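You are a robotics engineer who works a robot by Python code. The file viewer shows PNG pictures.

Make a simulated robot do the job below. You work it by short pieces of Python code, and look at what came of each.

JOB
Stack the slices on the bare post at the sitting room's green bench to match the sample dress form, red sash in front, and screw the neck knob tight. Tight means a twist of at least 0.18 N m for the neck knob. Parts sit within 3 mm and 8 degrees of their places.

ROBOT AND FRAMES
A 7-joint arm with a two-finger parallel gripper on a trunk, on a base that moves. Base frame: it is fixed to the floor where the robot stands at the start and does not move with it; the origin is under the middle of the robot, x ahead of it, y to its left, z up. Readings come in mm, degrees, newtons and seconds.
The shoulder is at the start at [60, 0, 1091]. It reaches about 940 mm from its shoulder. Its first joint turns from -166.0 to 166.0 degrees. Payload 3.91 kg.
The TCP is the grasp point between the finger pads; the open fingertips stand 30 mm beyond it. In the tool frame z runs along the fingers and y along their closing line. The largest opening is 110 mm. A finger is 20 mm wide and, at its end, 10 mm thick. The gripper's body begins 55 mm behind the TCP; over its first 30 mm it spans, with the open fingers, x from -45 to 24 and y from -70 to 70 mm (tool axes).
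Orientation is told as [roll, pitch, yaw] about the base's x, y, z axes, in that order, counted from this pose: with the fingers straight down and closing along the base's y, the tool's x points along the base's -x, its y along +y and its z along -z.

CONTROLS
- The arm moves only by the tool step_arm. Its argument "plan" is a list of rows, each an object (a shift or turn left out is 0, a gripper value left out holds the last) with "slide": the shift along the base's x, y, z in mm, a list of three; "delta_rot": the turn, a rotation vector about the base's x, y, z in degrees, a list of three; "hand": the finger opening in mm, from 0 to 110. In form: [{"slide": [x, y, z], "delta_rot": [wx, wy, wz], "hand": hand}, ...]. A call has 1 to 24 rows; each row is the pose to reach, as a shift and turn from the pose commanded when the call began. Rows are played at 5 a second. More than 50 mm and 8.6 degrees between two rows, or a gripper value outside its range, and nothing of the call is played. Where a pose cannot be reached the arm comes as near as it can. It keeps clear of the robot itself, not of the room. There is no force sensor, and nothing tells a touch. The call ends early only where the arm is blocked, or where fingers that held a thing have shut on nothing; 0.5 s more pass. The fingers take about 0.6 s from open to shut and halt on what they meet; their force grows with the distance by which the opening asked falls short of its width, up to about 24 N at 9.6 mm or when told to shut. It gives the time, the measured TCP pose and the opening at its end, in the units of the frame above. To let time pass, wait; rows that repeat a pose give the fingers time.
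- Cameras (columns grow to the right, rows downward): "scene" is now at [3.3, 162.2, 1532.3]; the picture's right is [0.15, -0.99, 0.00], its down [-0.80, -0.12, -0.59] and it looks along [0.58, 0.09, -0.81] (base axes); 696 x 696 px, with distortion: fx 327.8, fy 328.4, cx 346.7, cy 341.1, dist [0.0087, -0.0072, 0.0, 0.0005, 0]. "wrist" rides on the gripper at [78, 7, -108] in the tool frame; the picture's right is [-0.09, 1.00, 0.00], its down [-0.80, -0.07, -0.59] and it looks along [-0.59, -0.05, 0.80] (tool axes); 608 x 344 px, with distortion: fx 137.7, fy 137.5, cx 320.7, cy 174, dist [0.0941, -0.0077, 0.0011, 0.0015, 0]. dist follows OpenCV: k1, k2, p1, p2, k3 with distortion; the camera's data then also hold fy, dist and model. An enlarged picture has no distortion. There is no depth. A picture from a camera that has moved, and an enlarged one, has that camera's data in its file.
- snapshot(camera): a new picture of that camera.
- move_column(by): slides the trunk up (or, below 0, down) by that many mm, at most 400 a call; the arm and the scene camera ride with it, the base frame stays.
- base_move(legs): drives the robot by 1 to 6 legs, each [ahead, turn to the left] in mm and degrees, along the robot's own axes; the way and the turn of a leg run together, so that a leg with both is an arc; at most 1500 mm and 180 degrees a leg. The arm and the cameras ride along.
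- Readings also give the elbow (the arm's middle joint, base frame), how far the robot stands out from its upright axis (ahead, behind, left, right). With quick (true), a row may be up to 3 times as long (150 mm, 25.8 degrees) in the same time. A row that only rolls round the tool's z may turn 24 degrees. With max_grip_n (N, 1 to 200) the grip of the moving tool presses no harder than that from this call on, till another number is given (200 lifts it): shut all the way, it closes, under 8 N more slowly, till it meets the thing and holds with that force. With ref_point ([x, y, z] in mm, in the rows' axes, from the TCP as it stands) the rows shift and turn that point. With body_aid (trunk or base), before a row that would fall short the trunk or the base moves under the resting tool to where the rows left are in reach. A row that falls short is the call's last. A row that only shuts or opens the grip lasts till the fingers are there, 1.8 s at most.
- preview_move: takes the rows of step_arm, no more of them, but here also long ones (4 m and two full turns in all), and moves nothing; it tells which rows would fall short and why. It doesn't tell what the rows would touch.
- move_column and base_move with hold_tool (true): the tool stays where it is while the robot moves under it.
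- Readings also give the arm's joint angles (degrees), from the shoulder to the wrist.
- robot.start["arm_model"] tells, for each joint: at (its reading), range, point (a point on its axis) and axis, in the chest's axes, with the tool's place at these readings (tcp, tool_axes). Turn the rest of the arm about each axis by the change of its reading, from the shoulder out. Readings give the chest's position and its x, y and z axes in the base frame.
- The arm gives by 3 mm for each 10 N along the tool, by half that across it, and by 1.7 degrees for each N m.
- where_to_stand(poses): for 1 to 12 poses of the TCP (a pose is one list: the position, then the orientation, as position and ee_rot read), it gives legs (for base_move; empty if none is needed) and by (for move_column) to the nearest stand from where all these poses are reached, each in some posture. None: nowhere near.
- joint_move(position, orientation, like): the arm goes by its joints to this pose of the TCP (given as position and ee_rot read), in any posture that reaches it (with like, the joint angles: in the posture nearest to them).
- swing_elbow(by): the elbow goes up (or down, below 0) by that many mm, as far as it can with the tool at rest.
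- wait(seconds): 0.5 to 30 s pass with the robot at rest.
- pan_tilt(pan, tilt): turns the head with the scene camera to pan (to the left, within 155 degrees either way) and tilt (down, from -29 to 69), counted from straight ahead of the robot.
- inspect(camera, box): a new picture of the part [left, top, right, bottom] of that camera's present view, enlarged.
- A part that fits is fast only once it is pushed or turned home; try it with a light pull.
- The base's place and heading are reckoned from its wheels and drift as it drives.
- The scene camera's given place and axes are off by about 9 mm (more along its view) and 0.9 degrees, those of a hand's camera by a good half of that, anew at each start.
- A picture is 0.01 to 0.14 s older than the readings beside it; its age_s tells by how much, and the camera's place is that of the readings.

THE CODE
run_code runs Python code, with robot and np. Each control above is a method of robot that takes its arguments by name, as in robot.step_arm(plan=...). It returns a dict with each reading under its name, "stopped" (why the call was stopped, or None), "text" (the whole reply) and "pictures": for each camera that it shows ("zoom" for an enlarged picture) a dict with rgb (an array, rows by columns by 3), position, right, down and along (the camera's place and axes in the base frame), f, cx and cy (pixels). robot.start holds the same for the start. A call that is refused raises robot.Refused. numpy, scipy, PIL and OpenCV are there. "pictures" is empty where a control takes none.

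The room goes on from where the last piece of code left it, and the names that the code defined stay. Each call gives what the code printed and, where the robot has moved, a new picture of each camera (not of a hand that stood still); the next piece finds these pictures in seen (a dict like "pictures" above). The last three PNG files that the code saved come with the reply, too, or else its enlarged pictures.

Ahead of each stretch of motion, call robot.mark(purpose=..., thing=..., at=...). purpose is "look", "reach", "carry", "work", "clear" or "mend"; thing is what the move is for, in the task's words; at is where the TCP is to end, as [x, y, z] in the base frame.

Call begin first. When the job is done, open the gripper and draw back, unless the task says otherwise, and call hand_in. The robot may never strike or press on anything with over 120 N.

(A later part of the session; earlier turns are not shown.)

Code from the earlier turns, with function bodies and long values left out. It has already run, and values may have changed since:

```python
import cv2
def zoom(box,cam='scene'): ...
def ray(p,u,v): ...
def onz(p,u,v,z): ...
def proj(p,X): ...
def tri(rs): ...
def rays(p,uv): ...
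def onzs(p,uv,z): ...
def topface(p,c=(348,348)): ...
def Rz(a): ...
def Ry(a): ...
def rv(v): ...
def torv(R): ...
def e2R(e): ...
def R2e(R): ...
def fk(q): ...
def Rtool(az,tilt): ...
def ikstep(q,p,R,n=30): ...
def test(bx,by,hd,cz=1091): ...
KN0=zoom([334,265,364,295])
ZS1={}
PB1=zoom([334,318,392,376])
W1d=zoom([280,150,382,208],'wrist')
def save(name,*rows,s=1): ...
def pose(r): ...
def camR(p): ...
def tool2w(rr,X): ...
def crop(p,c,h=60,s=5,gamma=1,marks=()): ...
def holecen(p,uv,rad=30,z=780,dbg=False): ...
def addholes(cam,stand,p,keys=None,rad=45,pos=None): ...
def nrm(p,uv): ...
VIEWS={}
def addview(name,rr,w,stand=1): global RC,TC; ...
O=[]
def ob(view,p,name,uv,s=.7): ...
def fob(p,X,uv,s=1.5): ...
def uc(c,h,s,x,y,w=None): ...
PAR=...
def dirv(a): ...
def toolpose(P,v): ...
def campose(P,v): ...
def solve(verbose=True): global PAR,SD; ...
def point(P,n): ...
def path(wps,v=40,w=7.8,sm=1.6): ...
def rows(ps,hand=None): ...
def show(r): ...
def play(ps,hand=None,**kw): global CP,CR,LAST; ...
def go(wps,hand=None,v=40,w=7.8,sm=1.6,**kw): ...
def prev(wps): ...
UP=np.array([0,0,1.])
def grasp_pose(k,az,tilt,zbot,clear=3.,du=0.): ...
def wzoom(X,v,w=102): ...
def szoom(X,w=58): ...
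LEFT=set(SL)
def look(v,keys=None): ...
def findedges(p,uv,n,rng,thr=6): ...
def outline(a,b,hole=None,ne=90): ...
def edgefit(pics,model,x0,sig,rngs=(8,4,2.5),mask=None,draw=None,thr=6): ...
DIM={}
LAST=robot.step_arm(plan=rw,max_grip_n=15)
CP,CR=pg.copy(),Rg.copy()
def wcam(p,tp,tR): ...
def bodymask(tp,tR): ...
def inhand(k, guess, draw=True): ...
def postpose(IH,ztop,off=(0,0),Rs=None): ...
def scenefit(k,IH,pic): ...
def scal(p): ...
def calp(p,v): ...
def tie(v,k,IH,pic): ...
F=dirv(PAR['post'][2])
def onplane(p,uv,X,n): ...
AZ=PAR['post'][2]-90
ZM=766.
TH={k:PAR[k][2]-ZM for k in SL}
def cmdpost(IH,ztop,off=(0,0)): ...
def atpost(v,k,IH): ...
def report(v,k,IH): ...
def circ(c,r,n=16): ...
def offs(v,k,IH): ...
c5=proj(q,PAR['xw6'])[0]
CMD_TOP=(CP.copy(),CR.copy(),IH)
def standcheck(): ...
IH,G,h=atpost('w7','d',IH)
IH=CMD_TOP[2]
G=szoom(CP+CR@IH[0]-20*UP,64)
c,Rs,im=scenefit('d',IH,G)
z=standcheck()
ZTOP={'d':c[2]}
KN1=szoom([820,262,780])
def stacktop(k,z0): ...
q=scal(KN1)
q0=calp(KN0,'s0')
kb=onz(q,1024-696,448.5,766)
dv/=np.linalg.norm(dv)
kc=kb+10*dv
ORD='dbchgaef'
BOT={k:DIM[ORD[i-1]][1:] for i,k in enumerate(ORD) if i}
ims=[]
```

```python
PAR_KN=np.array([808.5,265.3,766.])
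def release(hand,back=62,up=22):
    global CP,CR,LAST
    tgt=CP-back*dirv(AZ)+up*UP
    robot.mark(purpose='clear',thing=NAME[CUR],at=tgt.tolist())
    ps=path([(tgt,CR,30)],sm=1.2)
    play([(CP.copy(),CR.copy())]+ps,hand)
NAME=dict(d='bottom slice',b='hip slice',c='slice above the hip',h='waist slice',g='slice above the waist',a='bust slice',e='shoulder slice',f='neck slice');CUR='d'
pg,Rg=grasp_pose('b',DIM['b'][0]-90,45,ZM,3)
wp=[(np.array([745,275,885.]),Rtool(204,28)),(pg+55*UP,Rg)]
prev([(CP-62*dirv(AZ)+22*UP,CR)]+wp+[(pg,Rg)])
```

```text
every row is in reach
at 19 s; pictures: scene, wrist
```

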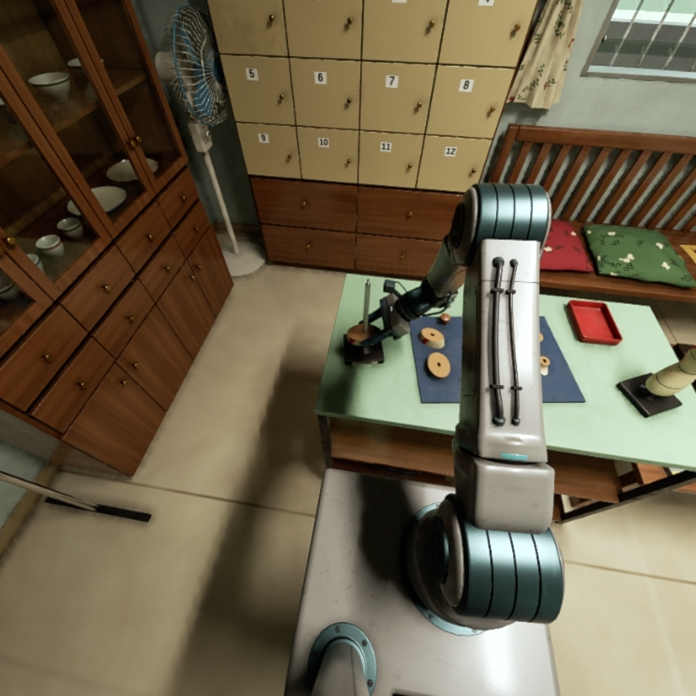

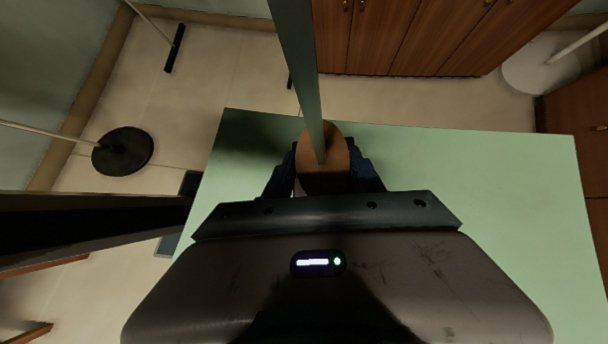

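```python
release(76)
CUR='b';robot.mark(purpose='reach',thing=NAME[CUR],at=pg.tolist())
go(wp,hand=76,w=8.3)
look('w8');solve();tp,tR=toolpose(PAR,'w8');print('err',tp-CP,torv(tR@CR.T))
save('o1.png',[wzoom(PAR['b'],'w8',300)],s=2)
```

```text
t 20.5 pos [647.8 371.3 872.9] err [-0.27 -1.73 -1.13] [-0.25 -0.15  0.23] gap 75.6 q [0.5, 52.5, -4.7, 96.6, 57.3, 63.7, 32.5] trunk [-536.0, 74.0] stopped None
t 25.6 pos [843.6 169.8 851.2] err [-0.5  -0.1  -1.08] [-0.07 -0.1   0.27] gap 75.6 q [-10.1, 65.2, -17.3, 73.0, -38.7, 51.6, -61.1] trunk [-536.0, 74.0] stopped None
a [-0.7 -9.8]; e [ -2.9 -12.6]; f [ -3.1 -10.7]; h [ -2.7 -15.7]; 
code14:56: RuntimeWarning: invalid value encountered in sqrt
  PAR=un(s.x);SD=un(np.sqrt(np.diag(np.linalg.pinv(s.jac.T@s.jac))))
cost 48.1 n 241 cam in tool [  75.89    6.05 -108.11]
wo [-1.14 -0.75  0.07  0.13 -0.24  0.1 ] +- [0.26 0.2  0.3  0.06 0.05 0.06]
so [4.87 4.29 3.66 1.11 0.28 0.15] +- [0.77 0.83 0.84 0.04 0.05 0.06]
st [ 0.52  0.57 -0.12] +- [0.36 0.48 0.02]
zm [765.47] +- [0.55]
post [ 609.77  440.13  210.1   818.53 1028.94   50.17   35.23  774.66] +- [0.27 0.27 0.14 0.53 0.47 0.23 0.08 0.58]
a [860.19  38.04 792.66] +- [0.37 0.36 0.55]
b [849.04 156.11 790.65] +- [0.65 0.29 0.73]
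c [728.65 278.37 790.54] +- [0.27 0.23 0.51]
d [737.66 164.49 790.6 ] +- [0.23 0.23 0.48]
e [732.45  53.22 798.55] +- [0.27 0.29 0.46]
f [782.04 -18.12 788.58] +- [0.34 0.36 0.49]
g [639.34 231.41 790.41] +- [0.23 0.23 0.47]
h [635.38 128.32 790.45] +- [0.25 0.26 0.44]
xw4 [ 645.78  378.17 1067.15] +- [0.28 0.26 0.52]
xw5 [ 608.84  439.35 1047.65] +- [0.3  0.29 0.52]
xw6 [ 609.9   440.19 1024.11] +- [0.28 0.29 0.52]
fing [ 0.88 -1.44  1.25  0.25 -1.27 -1.81 -1.41 -0.5   0.52 -1.99  1.39  1.84 -1.75 -0.45]
err [-0.3  -0.21 -1.1 ] [-0.02 -0.06  0.02]
at 26 s; pictures: scene, wrist, o1.png
```

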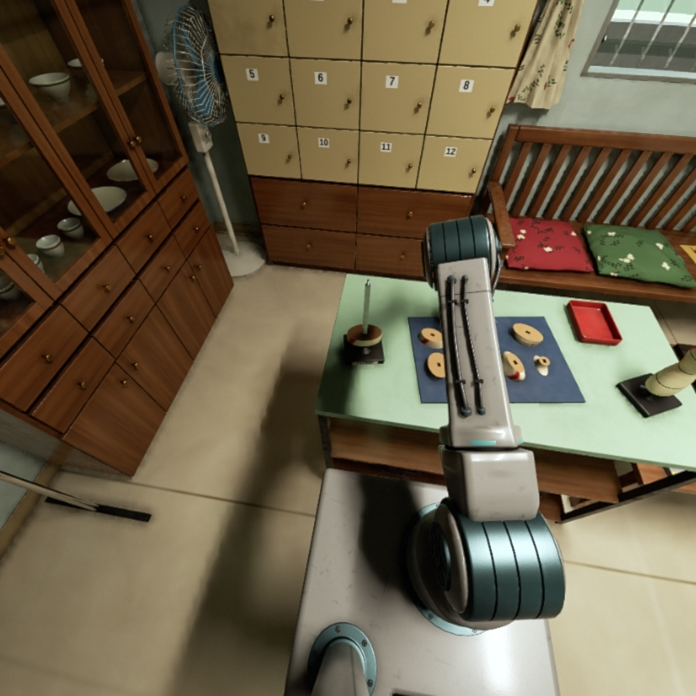

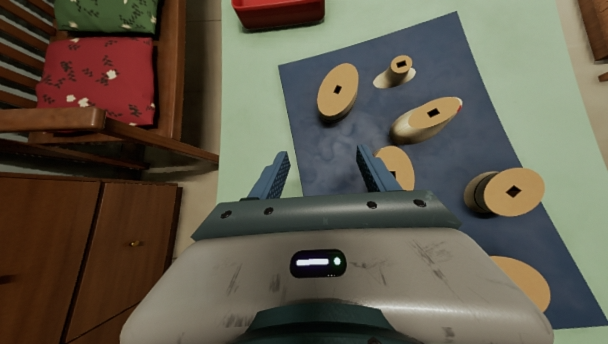

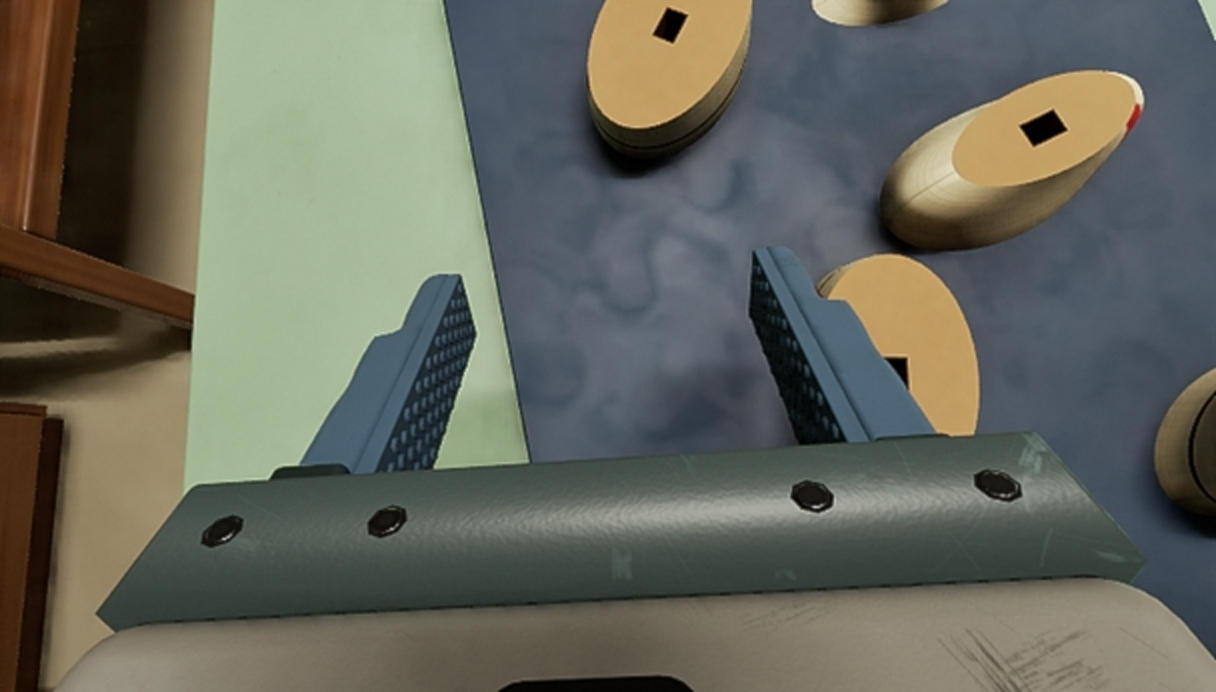

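```python
w=calp(VIEWS['w8']['w'],'w8');nb=onz(w,391,177,790.6);print(nb)
zb=wzoom(nb,'w8',130);q=calp(zb,'w8')
best=[]
for a0 in (0,10,20,30,40):
    def m(x):
        P,T=outline(*DIM['b'][1:]);R=Rz(x[2]);return P@R.T+[x[0],x[1],790.6],T@R.T
    x,sd,qq,ims=edgefit([q],m,[nb[0],nb[1],a0],np.array([5,5,10.]),rngs=(20,12,6,3,2),mask=bodymask(CP,CR),thr=12);print(x,qq);best.append((qq[1],x,ims))
_,xb,ims=max(best,key=lambda t:t[0])
sa=zoom([325,265,485,425])
for k in 'gh':print(k,proj(w,PAR[k]))
save('o1.png',ims,s=2);save('o2.png',[sa,stacktop('d',843)]);standcheck()
```

```text
[759.83 145.02 790.6 ]
[758.8  142.63  14.25] (58, 56, 0.23)
[758.81 142.63  14.24] (58, 56, 0.23)
[758.8  142.63  14.24] (58, 56, 0.26)
[758.8  142.64  14.25] (58, 56, 0.25)
[758.82 142.65  15.37] (41, 37, 0.44)
g [[501.69 287.83]]
h [[513.45 191.43]]
stack top d 842.54 [-0.46 -0.27 -0.05] (80, 79, 0.24)
stand shift px [([0.2, -0.4], 1.0), ([0.2, -0.4], 1.0)]
at 26 s; pictures: o1.png, o2.png
```

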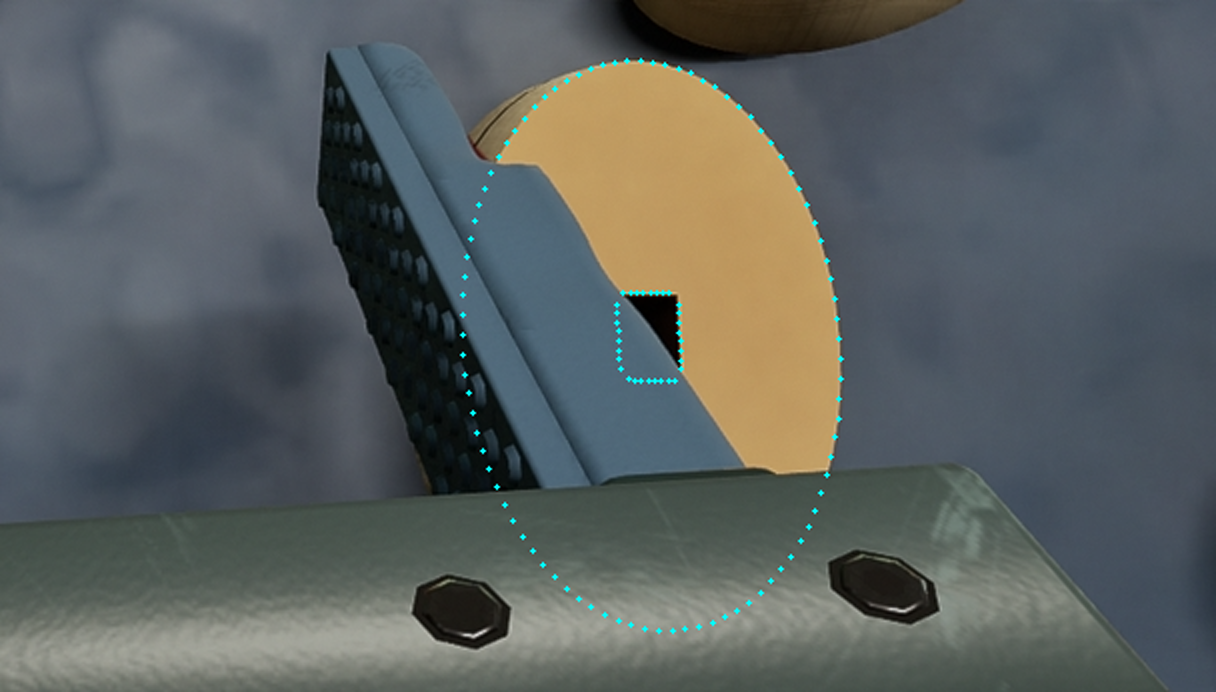

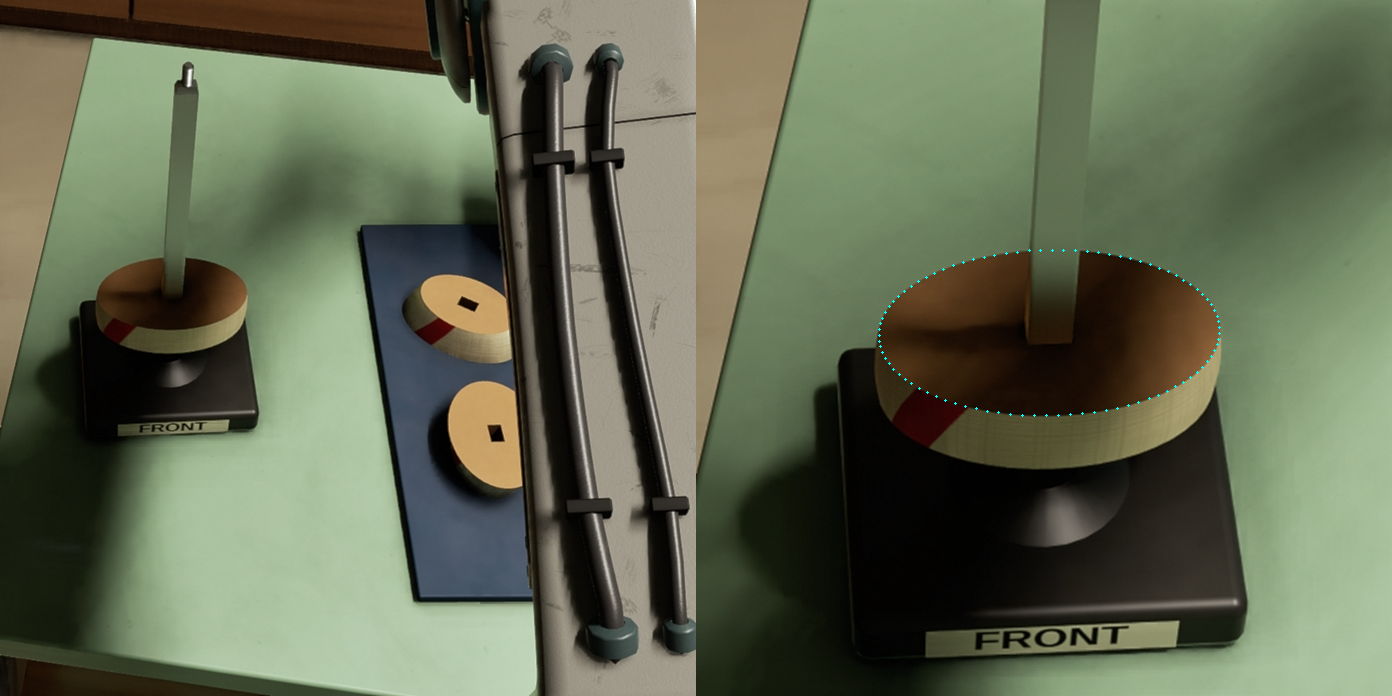

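```python
LEFT.discard('b');POSB=np.array([758.8,142.6,790.6]);DIM['b'][0]=14.25
def grasp_pose(X,az,tilt,zbot,clear=3.,du=0.):
    R=Rtool(az,tilt);c=np.r_[X[:2],zbot+clear]+du*dirv(az)
    return c-R@[-10,0,30],R
pg,Rg=grasp_pose(POSB,DIM['b'][0]-90,45,ZM,3.5)
robot.mark(purpose='reach',thing=NAME[CUR],at=pg.tolist())
go([(pg+42*UP,Rg,30)],hand=76)
def locate(k,X):
    g=inhand(k,(CR.T@(X-CP),CR.T@Rz(DIM[k][0])));R=CR@g[1];return CP+CR@g[0],np.degrees(np.arctan2(R[1,0],R[0,0]))
look('w9');X,a=locate('b',POSB)
```

```text
t 27.6 pos [755.1 156.6 838.4] err [-0.22  0.29 -1.38] [-0.1  -0.02 -0.05] gap 75.6 q [-16.9, 59.7, -21.4, 92.2, -38.5, 45.0, -49.8] trunk [-536.0, 74.0] stopped None
a [ 3.2 -3.9]; e [ 2.1 -5.1]; f [ 2.2 -3.5]; h [ 1.9 -6.3]; 
b top centre [758.29 141.39 792.37] tool [-22.79   0.8   44.27] front 14.18 lean(fwd,side) [0.09 0.04] sd [0.13 0.26 0.56 0.12] (198, 198, 0.02)
at 28 s; pictures: scene, wrist, ih.png
```

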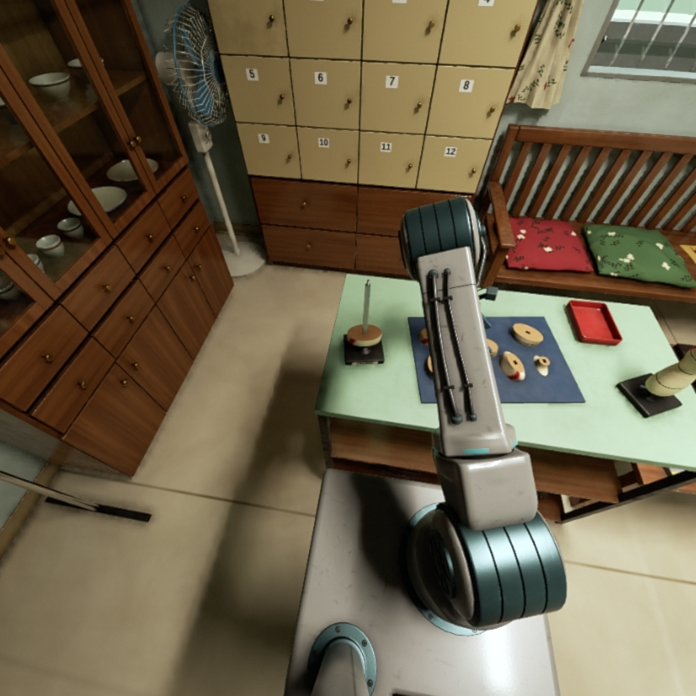

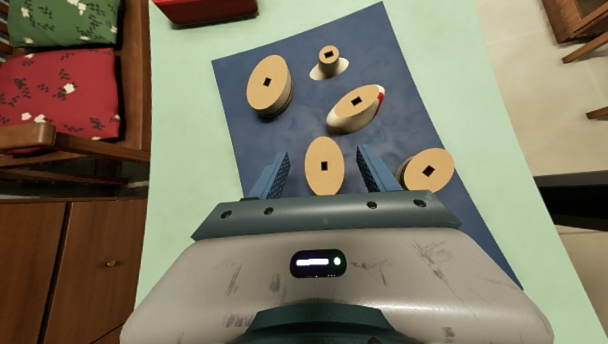

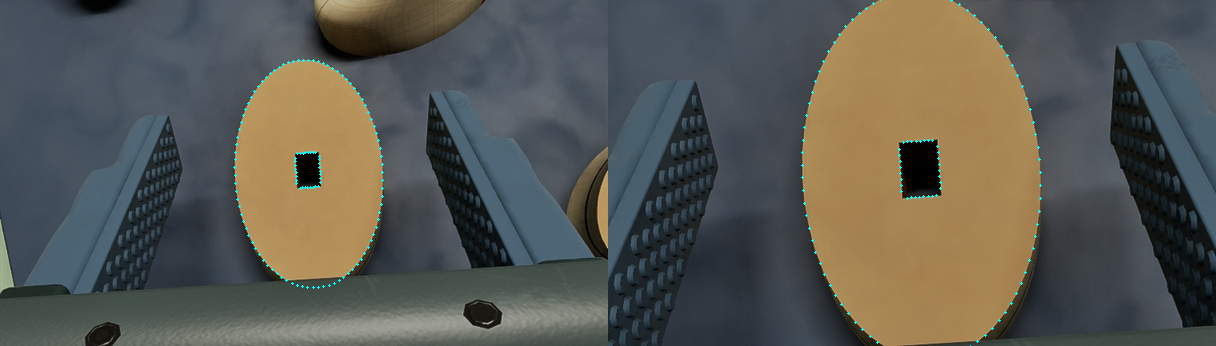

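```python
def grip(k,X,a,clear=3,tilt=45,hand=76,force=15,du=0):
    global CP,CR,LAST
    pg,Rg=grasp_pose(X,a-90,tilt,X[2]-TH[k],clear,du)
    ps=path([(pg,Rg,14)],sm=1.2)
    LAST=robot.step_arm(plan=rows(ps,hand)+rows(ps[-1:],hand)+rows(ps[-1:],0),max_grip_n=force);CP,CR=pg.copy(),Rg.copy();show(LAST)
    LEFT.discard(k);return inhand(k,(CR.T@(X-CP),CR.T@Rz(a)))
IH0=grip('b',X,a)
```

```text
t 29.7 pos [754.2 154.5 798.5] err [-0.62 -0.6  -0.65] [-0.11  0.04 -0.05] gap 55.5 q [-16.6, 64.7, -21.2, 90.1, -38.7, 42.9, -47.4] trunk [-536.0, 74.0] stopped None
b top centre [758.33 141.86 791.61] tool [ 4.35 -0.15 15.02] front 14.16 lean(fwd,side) [0.25 0.32] sd [0.09 0.17 0.35 0.1 ] (185, 185, 0.03)
at 30 s; pictures: scene, wrist, ih.png
```

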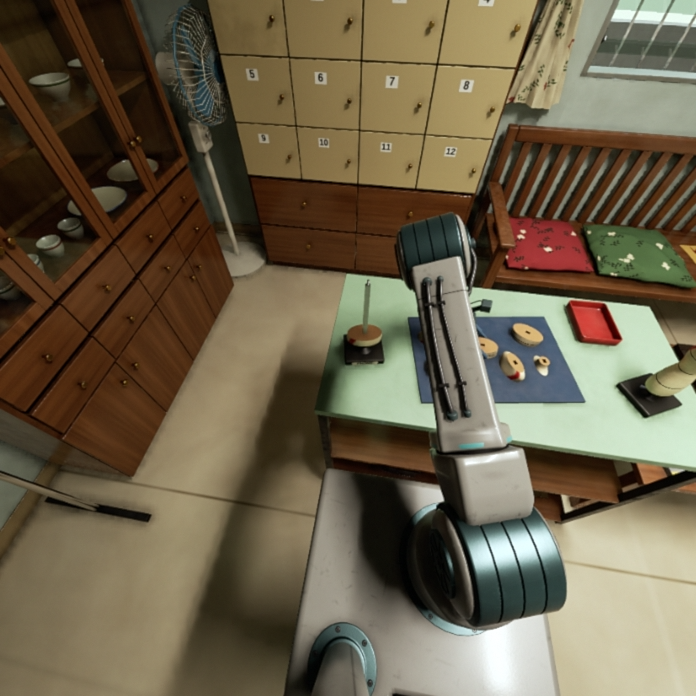

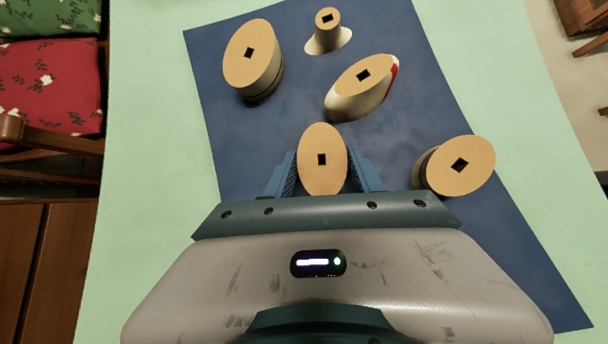

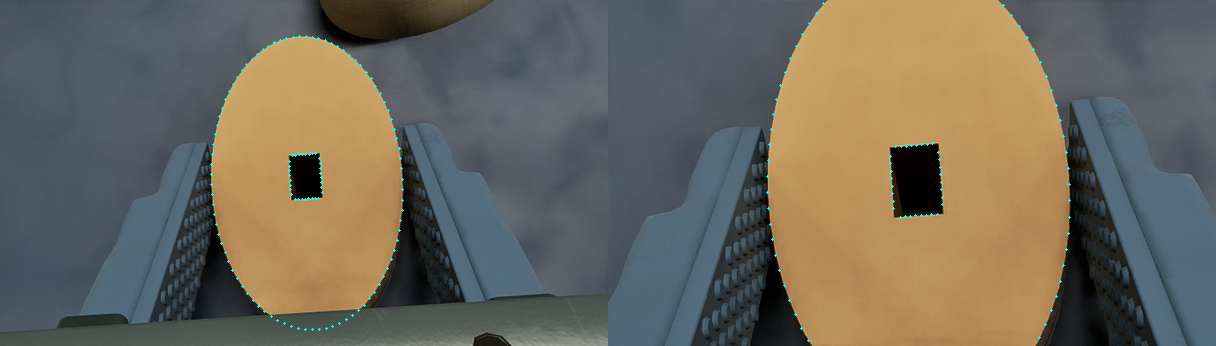

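```python
import warnings;warnings.filterwarnings('ignore')
EP=np.array([0,.3,-.9]);ER=rv([.17,.06,.24]);ZT=PAR['post'][4]
a=cmdpost(IH0,ZT+TH['b']+22);b=cmdpost(IH0,ZT+TH['b']+7)
wp=[(CP+45*UP,CR,25),(np.array([705,225,965.]),Rtool(202,33)),(a[0]-65*dirv(AZ)+4*UP,Rz(14)@a[1]),(*a,35),(*b,12)]
prev(wp);ps=path(wp,w=8.3);print(len(ps))
robot.mark(purpose='carry',thing=NAME[CUR],at=postpose(IH0,ZTOP['d']+TH['b'])[0].tolist())
play(ps[:-4]);IH=inhand('b',IH0)
```

```text
every row is in reach
25
t 34.4 pos [ 647.5  373.9 1084.1] err [-0.31  0.84  0.3 ] [-0.3   0.22  0.  ] gap 55.5 q [-12.1, 36.8, -20.4, 85.9, 47.6, 91.0, 43.7] trunk [-536.0, 74.0] stopped None
b top centre [ 638.1   382.69 1075.81] tool [ 4.09 -0.16 15.3 ] front 224.38 lean(fwd,side) [0.23 0.23] sd [0.1  0.29 0.3  0.11] (173, 171, 0.22)
at 34 s; pictures: scene, wrist, ih.png
```

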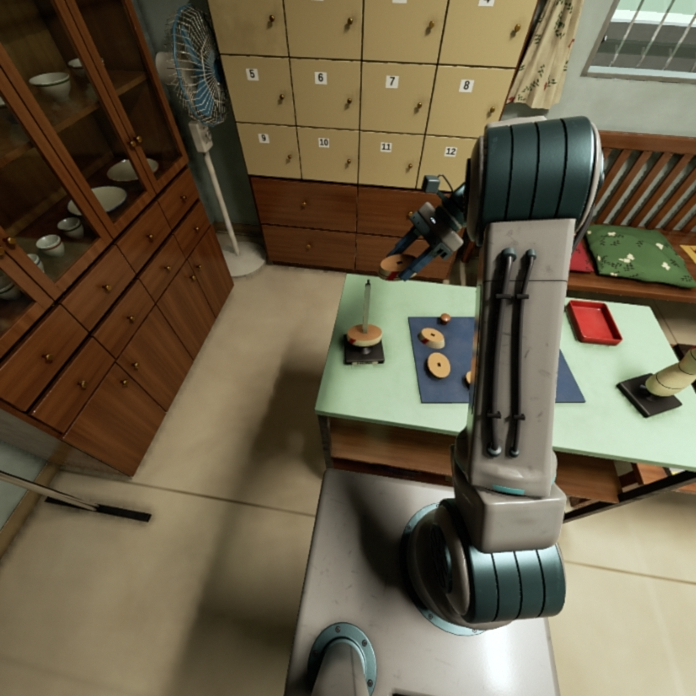

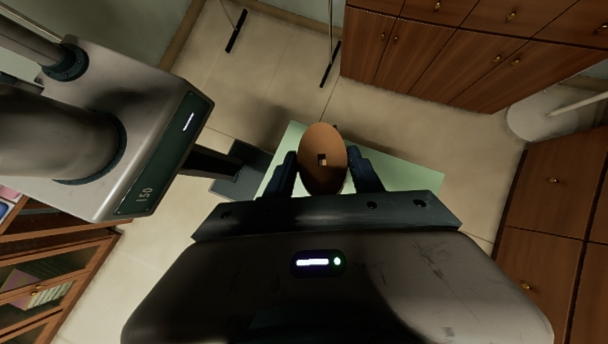

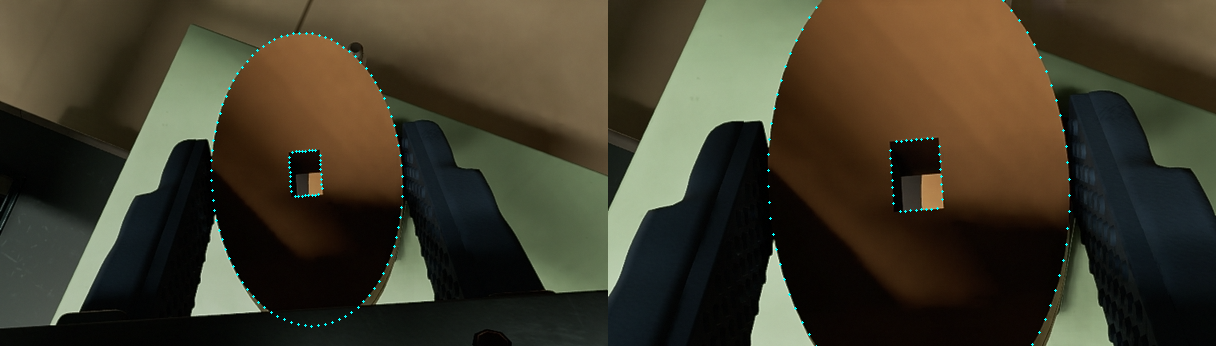

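```python
standcheck()
a=cmdpost(IH,ZT+TH['b']+20);b=cmdpost(IH,ZT+TH['b']+3)
go([(*a,28),(*b,8)],sm=1.2)
def check(v,k):
    global IH,G,h,c5
    IH,G,h=atpost(v,k,IH);solve(False);report(v,k,IH)
    q=calp(h,v);c5=proj(q,PAR['x'+v])[0];save('o1.png',[G,crop(h,c5,58,6,.55,proj(q,circ(point(PAR,'tip'),2.1)))])
check('w10','b')
```

```text
stand shift px [([1.4, -1.4], 1.0), ([1.2, -1.2], 1.0)]
t 35.8 pos [ 616.1  429.5 1064.7] err [-0.76  1.41 -0.58] [-0.18  0.09  0.09] gap 55.5 q [-19.2, 32.3, -21.1, 97.6, 57.1, 75.8, 51.6] trunk [-536.0, 74.0] stopped None
b top centre [ 609.85  439.85 1057.42] tool [ 4.18 -0.14 15.23] front 209.91 lean(fwd,side) [ 0.43 -0.26] sd [0.1  0.24 0.34 0.12] (173, 168, 0.24)

scene: centre [ 609.25  440.34 1058.36] front 209.98 lean [ 0.53 -0.11] [0.44 0.31 1.03] (81, 81, 0.23)
err [ 0.06  0.96 -0.44] [-0.18  0.06  0.1 ] | top (front,right,z rel tip) [-0.4  -0.36 28.8 ] bottom [-0.23 -0.12  4.3 ] rot [ 0.56 -0.4  -0.05]
at 36 s; pictures: scene, wrist, o1.png
```

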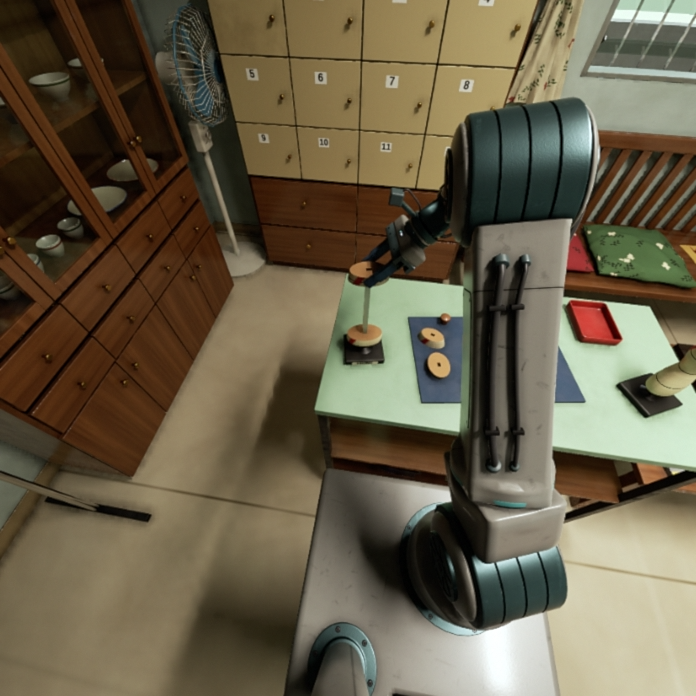

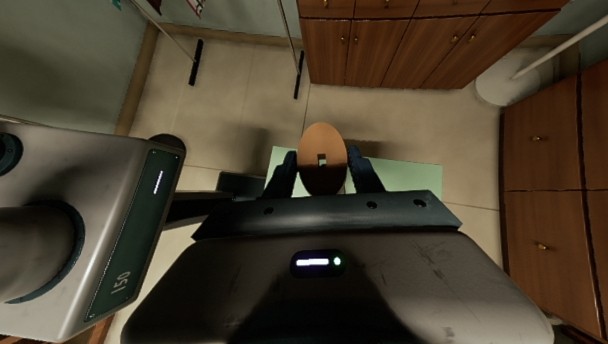

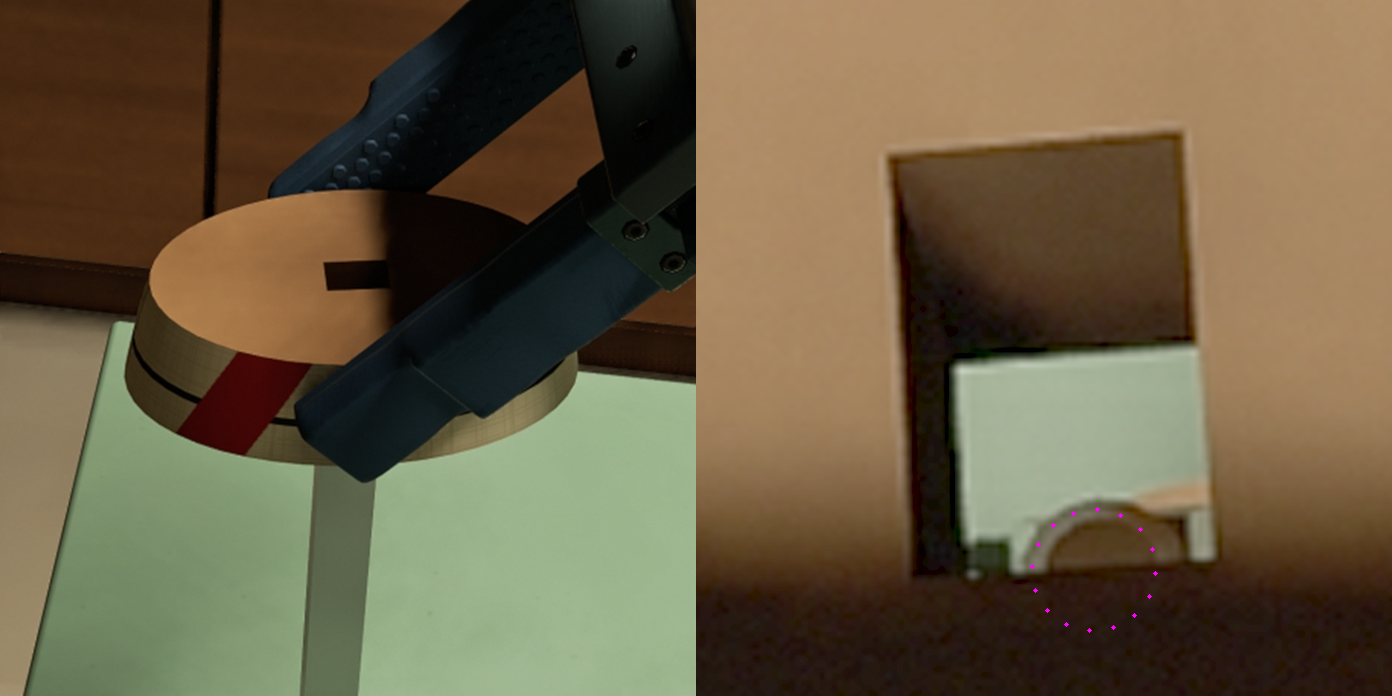

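```python
def thread(v,k,tipxy=None,gain=.8,rg=.8):
    global IH
    if tipxy is not None: ob(v,h,'tip',uc(c5,58,6,*tipxy),1);solve(False);report(v,k,IH)
    tp,tR=toolpose(PAR,v);Rs=tR@IH[1];o=offs(v,k,IH)
    dR=rv(rg*torv(Rz(PAR['post'][2])@Rs.T));mid=CR@IH[0]-TH[k]/2*UP
    R1=dR@CR;p1=CP+mid-dR@mid-gain*np.r_[o[:2],0]
    zb=o[2]-TH[k]/2;ztop=PAR['x'+v][2];seat=ZTOP[ORD[ORD.index(k)-1]]+TH[k]
    d1=min(zb+24,ztop-seat)
    go([(p1-3*UP,R1,3),(p1-d1*UP,R1,6)],sm=1)
    I2=inhand(k,IH);slip=np.linalg.norm(I2[0]-IH[0]);turn=np.linalg.norm(torv(I2[1]@IH[1].T));ez=LAST['position'][2]-CP[2]
    print('slip',round(slip,2),'turn',round(turn,2),'ez',round(ez,2),'left',round(ztop-seat-d1,1))
    return (slip<1 and turn<1.8 and ez<1.2),ztop-seat-d1
def seat(k,rem):
    if rem>12: go([(CP-(rem-8)*UP,CR,15),(CP-(rem+.3)*UP,CR,5)])
    elif rem>.5: go([(CP-(rem+.3)*UP,CR,5)],sm=1)
    want=ZTOP[ORD[ORD.index(k)-1]]+TH[k];im=stacktop(k,want);print('want',want);z=standcheck();save('o1.png',[im,z])
TH.update(b=24.4,c=24.4,h=24.4,g=24.4,a=26.3,e=32.4,f=22.4)
ok,rem=thread('w10','b',(1104,576))
if ok:seat('b',rem)
```

```text
err [-0.16  0.94 -0.42] [-0.18  0.07  0.1 ] | top (front,right,z rel tip) [-0.11 -0.44 29.07] bottom [ 0.06 -0.2   4.67] rot [ 0.55 -0.4  -0.03]
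t 37.5 pos [ 617.   429.  1036.6] err [0.05 1.33 0.09] [0.17 0.01 0.11] gap 55.5 q [-18.1, 34.6, -19.9, 99.1, 59.0, 73.7, 47.6] trunk [-536.0, 74.0] stopped None
b top centre [ 610.    439.36 1028.96] tool [ 4.22 -0.17 14.97] front 209.92 lean(fwd,side) [0.05 0.2 ] sd [0.1  0.23 0.34 0.11] (169, 164, 0.2)
slip 0.26 turn 0.15 ez 0.09 left 162.6
t 40.5 pos [616.7 427.7 875.3] err [-0.25  0.03  1.69] [0.22 0.12 0.18] gap 55.5 q [-14.5, 51.7, -14.9, 99.6, 67.9, 64.3, 31.7] trunk [-536.0, 74.0] stopped None
stack top b 866.92 [-0.01 -0.02  0.46] (60, 58, 0.24)
want 866.9366997495454
stand shift px [([-0.2, -0.2], 1.0), ([0.0, -0.2], 1.0)]
at 41 s; pictures: scene, wrist, ih.png, o1.png
```

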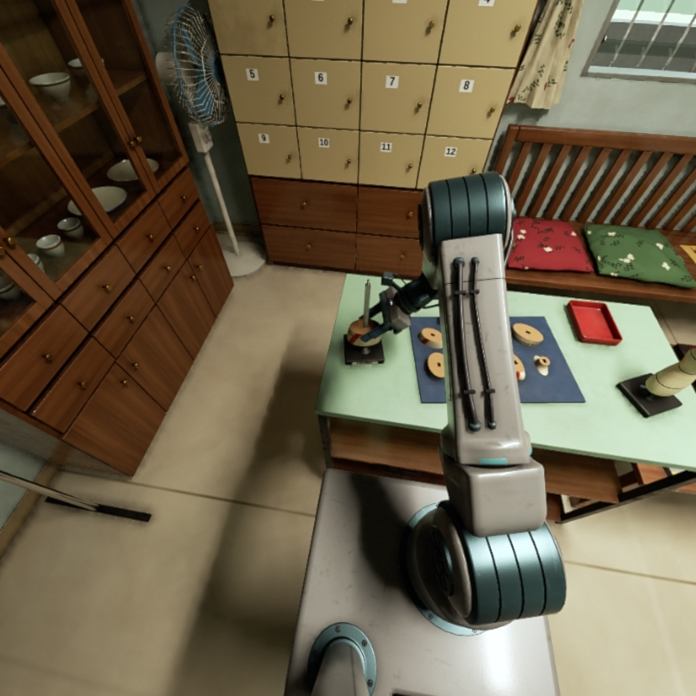

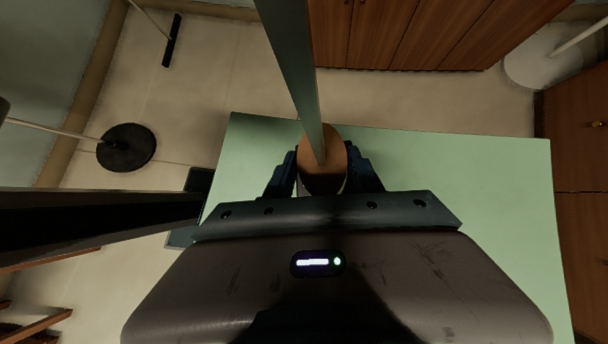

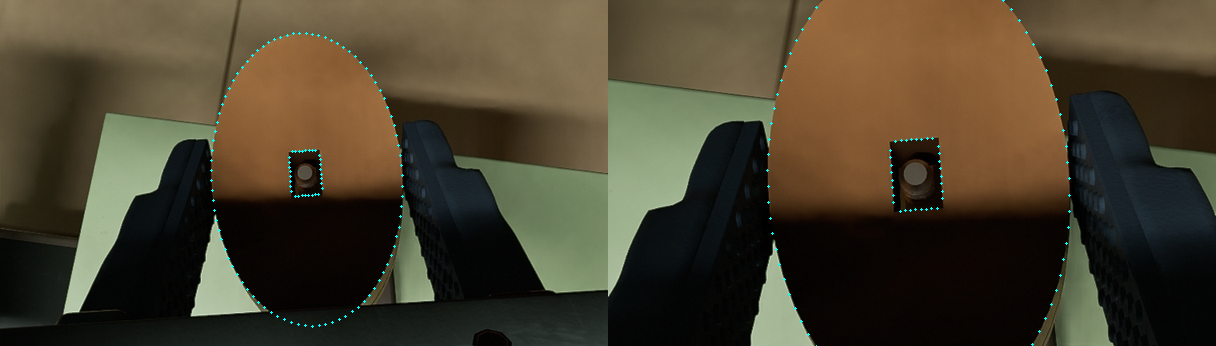

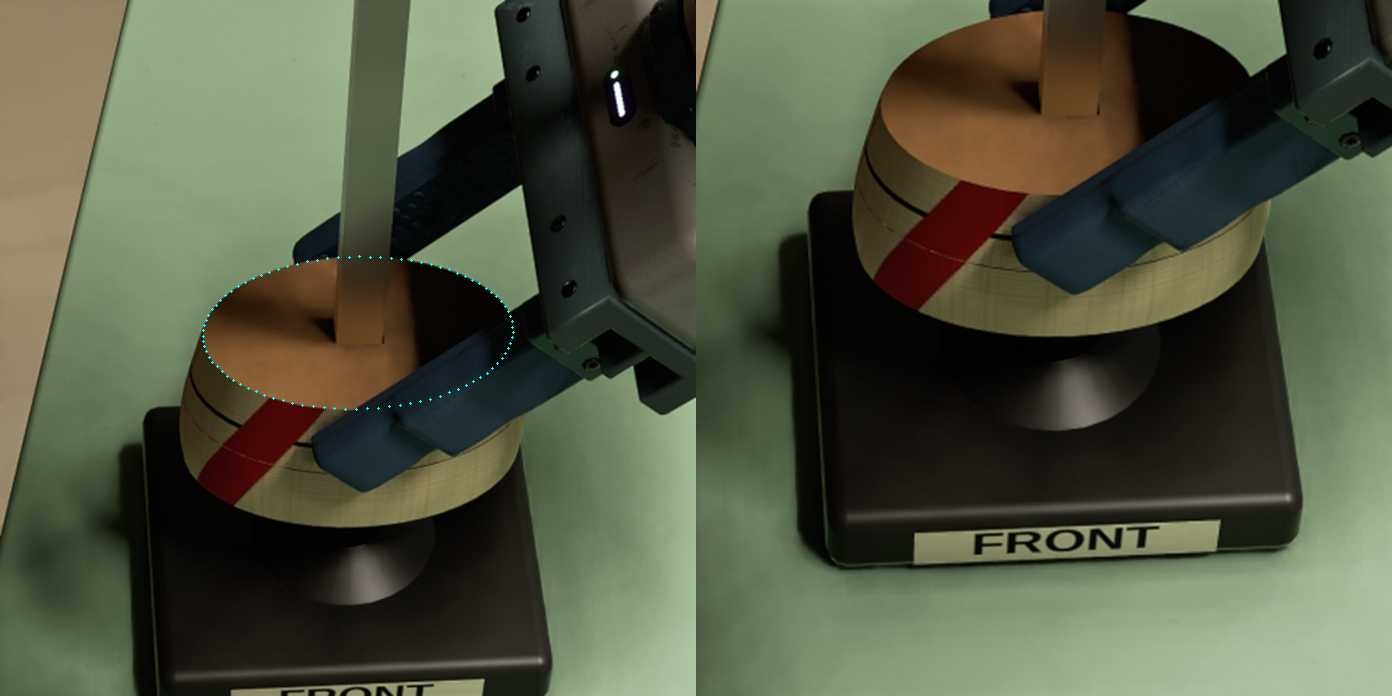

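```python
def verify(keys):
    for k in keys:
        p=scal(szoom(PAR[k]));uv=proj(p,PAR[k])[0];c=holecen(p,uv,60,PAR[k][2]);print(k,None if c is None else (onz(p,*c,PAR[k][2])-PAR[k])[:2],end='; ')
    print()
verify(sorted(LEFT))
def leave_and_reach(k,hand,mid=(),above=42,tilt=45):
    global CUR
    pg,Rg=grasp_pose(PAR[k],DIM[k][0]-90,tilt,ZM,3.5)
    tgt=CP-55*dirv(AZ)+18*UP;wp=[(tgt,CR,28),*mid,(pg+above*UP,Rg)];ps=path(wp,w=8)
    t=robot.preview_move(plan=rows([x[:2] for x in wp]+[(pg,Rg)]))['text'];print(t,len(ps))
    if 'every row' not in t:return
    robot.mark(purpose='clear',thing=NAME[CUR],at=tgt.tolist());play([(CP.copy(),CR.copy())],hand)
    CUR=k;robot.mark(purpose='reach',thing=NAME[k],at=pg.tolist());play(ps,hand)
    return locate(k,PAR[k])
X,a=leave_and_reach('c',72)
```

```text
a [ 0.15 -0.  ]; c [-0.   -0.05]; e None; f [ 0.07 -0.03]; g [-0.01 -0.02]; h None; 
every row is in reach 8
t 41.1 pos [616.7 427.1 873.7] err [-0.25 -0.57  0.09] [0.1  0.13 0.05] gap 72.3 q [-14.4, 51.9, -14.9, 99.6, 67.9, 64.3, 31.6] trunk [-536.0, 74.0] stopped None
t 43.2 pos [725.3 262.3 839.4] err [-2.48 -1.71 -0.38] [0.12 0.35 0.05] gap 72.3 q [1.9, 56.2, -20.3, 100.6, 83.2, 61.8, 31.6] trunk [-536.0, 74.0] stopped None
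c top centre [729.56 279.06 790.39] tool [-24.23   0.81  45.62] front 175.88 lean(fwd,side) [-0.66  0.59] sd [0.16 0.32 0.72 0.15] (236, 235, 0.11)
at 43 s; pictures: scene, wrist, ih.png
```

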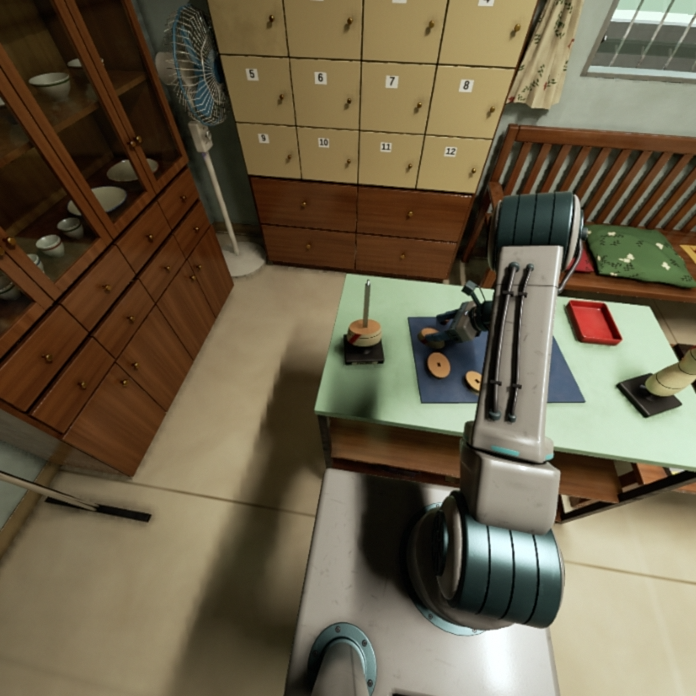

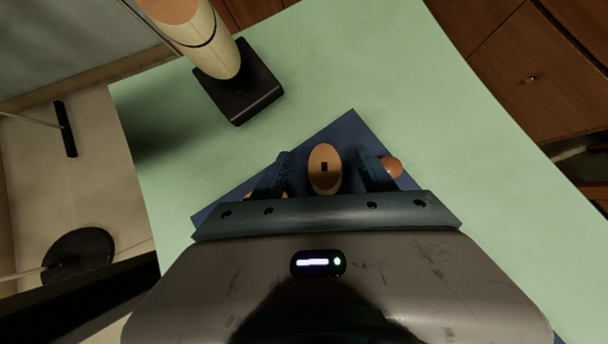

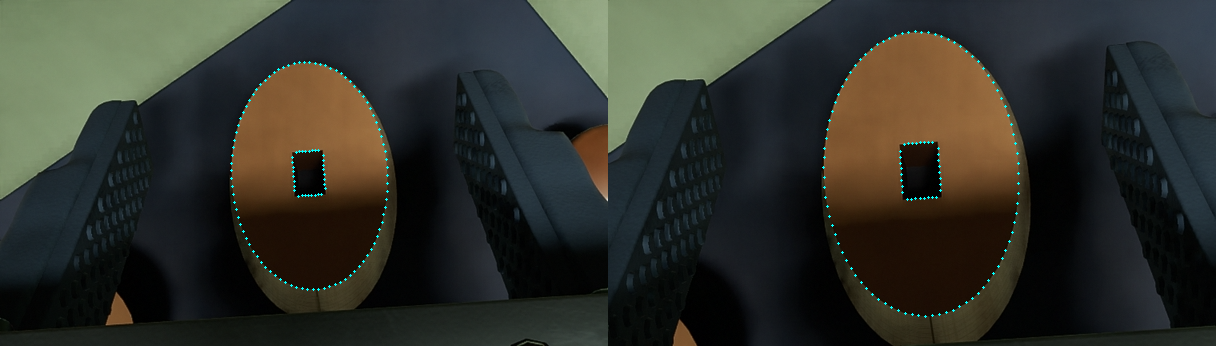

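```python
def carry(k,v,mid=()):
    global IH
    a=cmdpost(IH0,ZT+TH[k]+20)
    wp=[(CP+45*UP,CR,25),*mid,(a[0]-72*dirv(AZ),a[1])]
    t=robot.preview_move(plan=rows([x[:2] for x in wp]+[a]))['text'];print(t)
    if 'every row' not in t:return
    robot.mark(purpose='carry',thing=NAME[k],at=postpose(IH0,ZTOP[ORD[ORD.index(k)-1]]+TH[k])[0].tolist())
    go(wp,w=8.2);IH=inhand(k,IH0);standcheck()
    if np.linalg.norm(IH[0]-IH0[0])>2 or np.linalg.norm(torv(IH[1]@IH0[1].T))>3:print('shifted in the grip');return
    a=cmdpost(IH,ZT+TH[k]+18);b=cmdpost(IH,ZT+TH[k]+2)
    go([(*a,30),(*b,8)],sm=1.2);check(v,k)
IH0=grip('c',(X+PAR['c'])/2,176.1,hand=72)
if abs(LAST['finger_gap']-51)<4:carry('c','w11')
```

```text
t 45.4 pos [726.6 265.6 796.5] err [-1.57  1.12 -0.85] [-0.29  0.16  0.04] gap 50.2 q [3.1, 61.4, -18.3, 98.4, 86.0, 59.8, 28.2] trunk [-536.0, 74.0] stopped None
c top centre [729.08 278.01 791.47] tool [ 5.43 -0.01 13.74] front 176.08 lean(fwd,side) [-0.19  0.04] sd [0.09 0.19 0.44 0.13] (223, 221, 0.02)
every row is in reach
t 47.9 pos [ 651.7  365.  1079.4] err [-1.06 -0.71 -0.77] [0.06 0.03 0.15] gap 50.2 q [-12.0, 33.0, -22.4, 93.8, 53.8, 82.3, 48.5] trunk [-536.0, 74.0] stopped None
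c top centre [ 646.    377.48 1074.  ] tool [ 5.32  0.   13.92] front 209.77 lean(fwd,side) [-0.1  -0.26] sd [0.09 0.28 0.43 0.13] (209, 206, 0.2)
stand shift px [([0.8, -0.4], 1.0), ([0.8, -0.2], 1.0)]
t 49.5 pos [ 616.4  428.5 1061.1] err [-0.26  0.51 -1.34] [ 0.01 -0.15  0.26] gap 50.2 q [-18.1, 31.8, -19.3, 98.4, 56.6, 74.0, 50.9] trunk [-536.0, 74.0] stopped None
c top centre [ 609.94  439.74 1056.16] tool [ 5.29  0.01 13.95] front 209.8 lean(fwd,side) [ 0.16 -0.24] sd [0.1  0.27 0.42 0.13] (211, 208, 0.22)

scene: centre [ 608.72  439.43 1056.52] front 209.85 lean [0.62 0.26] [0.37 0.27 0.91] (85, 85, 0.14)
err [ 0.02  0.45 -1.65] [-0.05 -0.14  0.19] | top (front,right,z rel tip) [-0.12  0.13 26.17] bottom [-0.05  0.24  1.77] rot [ 0.27 -0.15 -0.06]
at 49 s; pictures: scene, wrist, ih.png, o1.png
```

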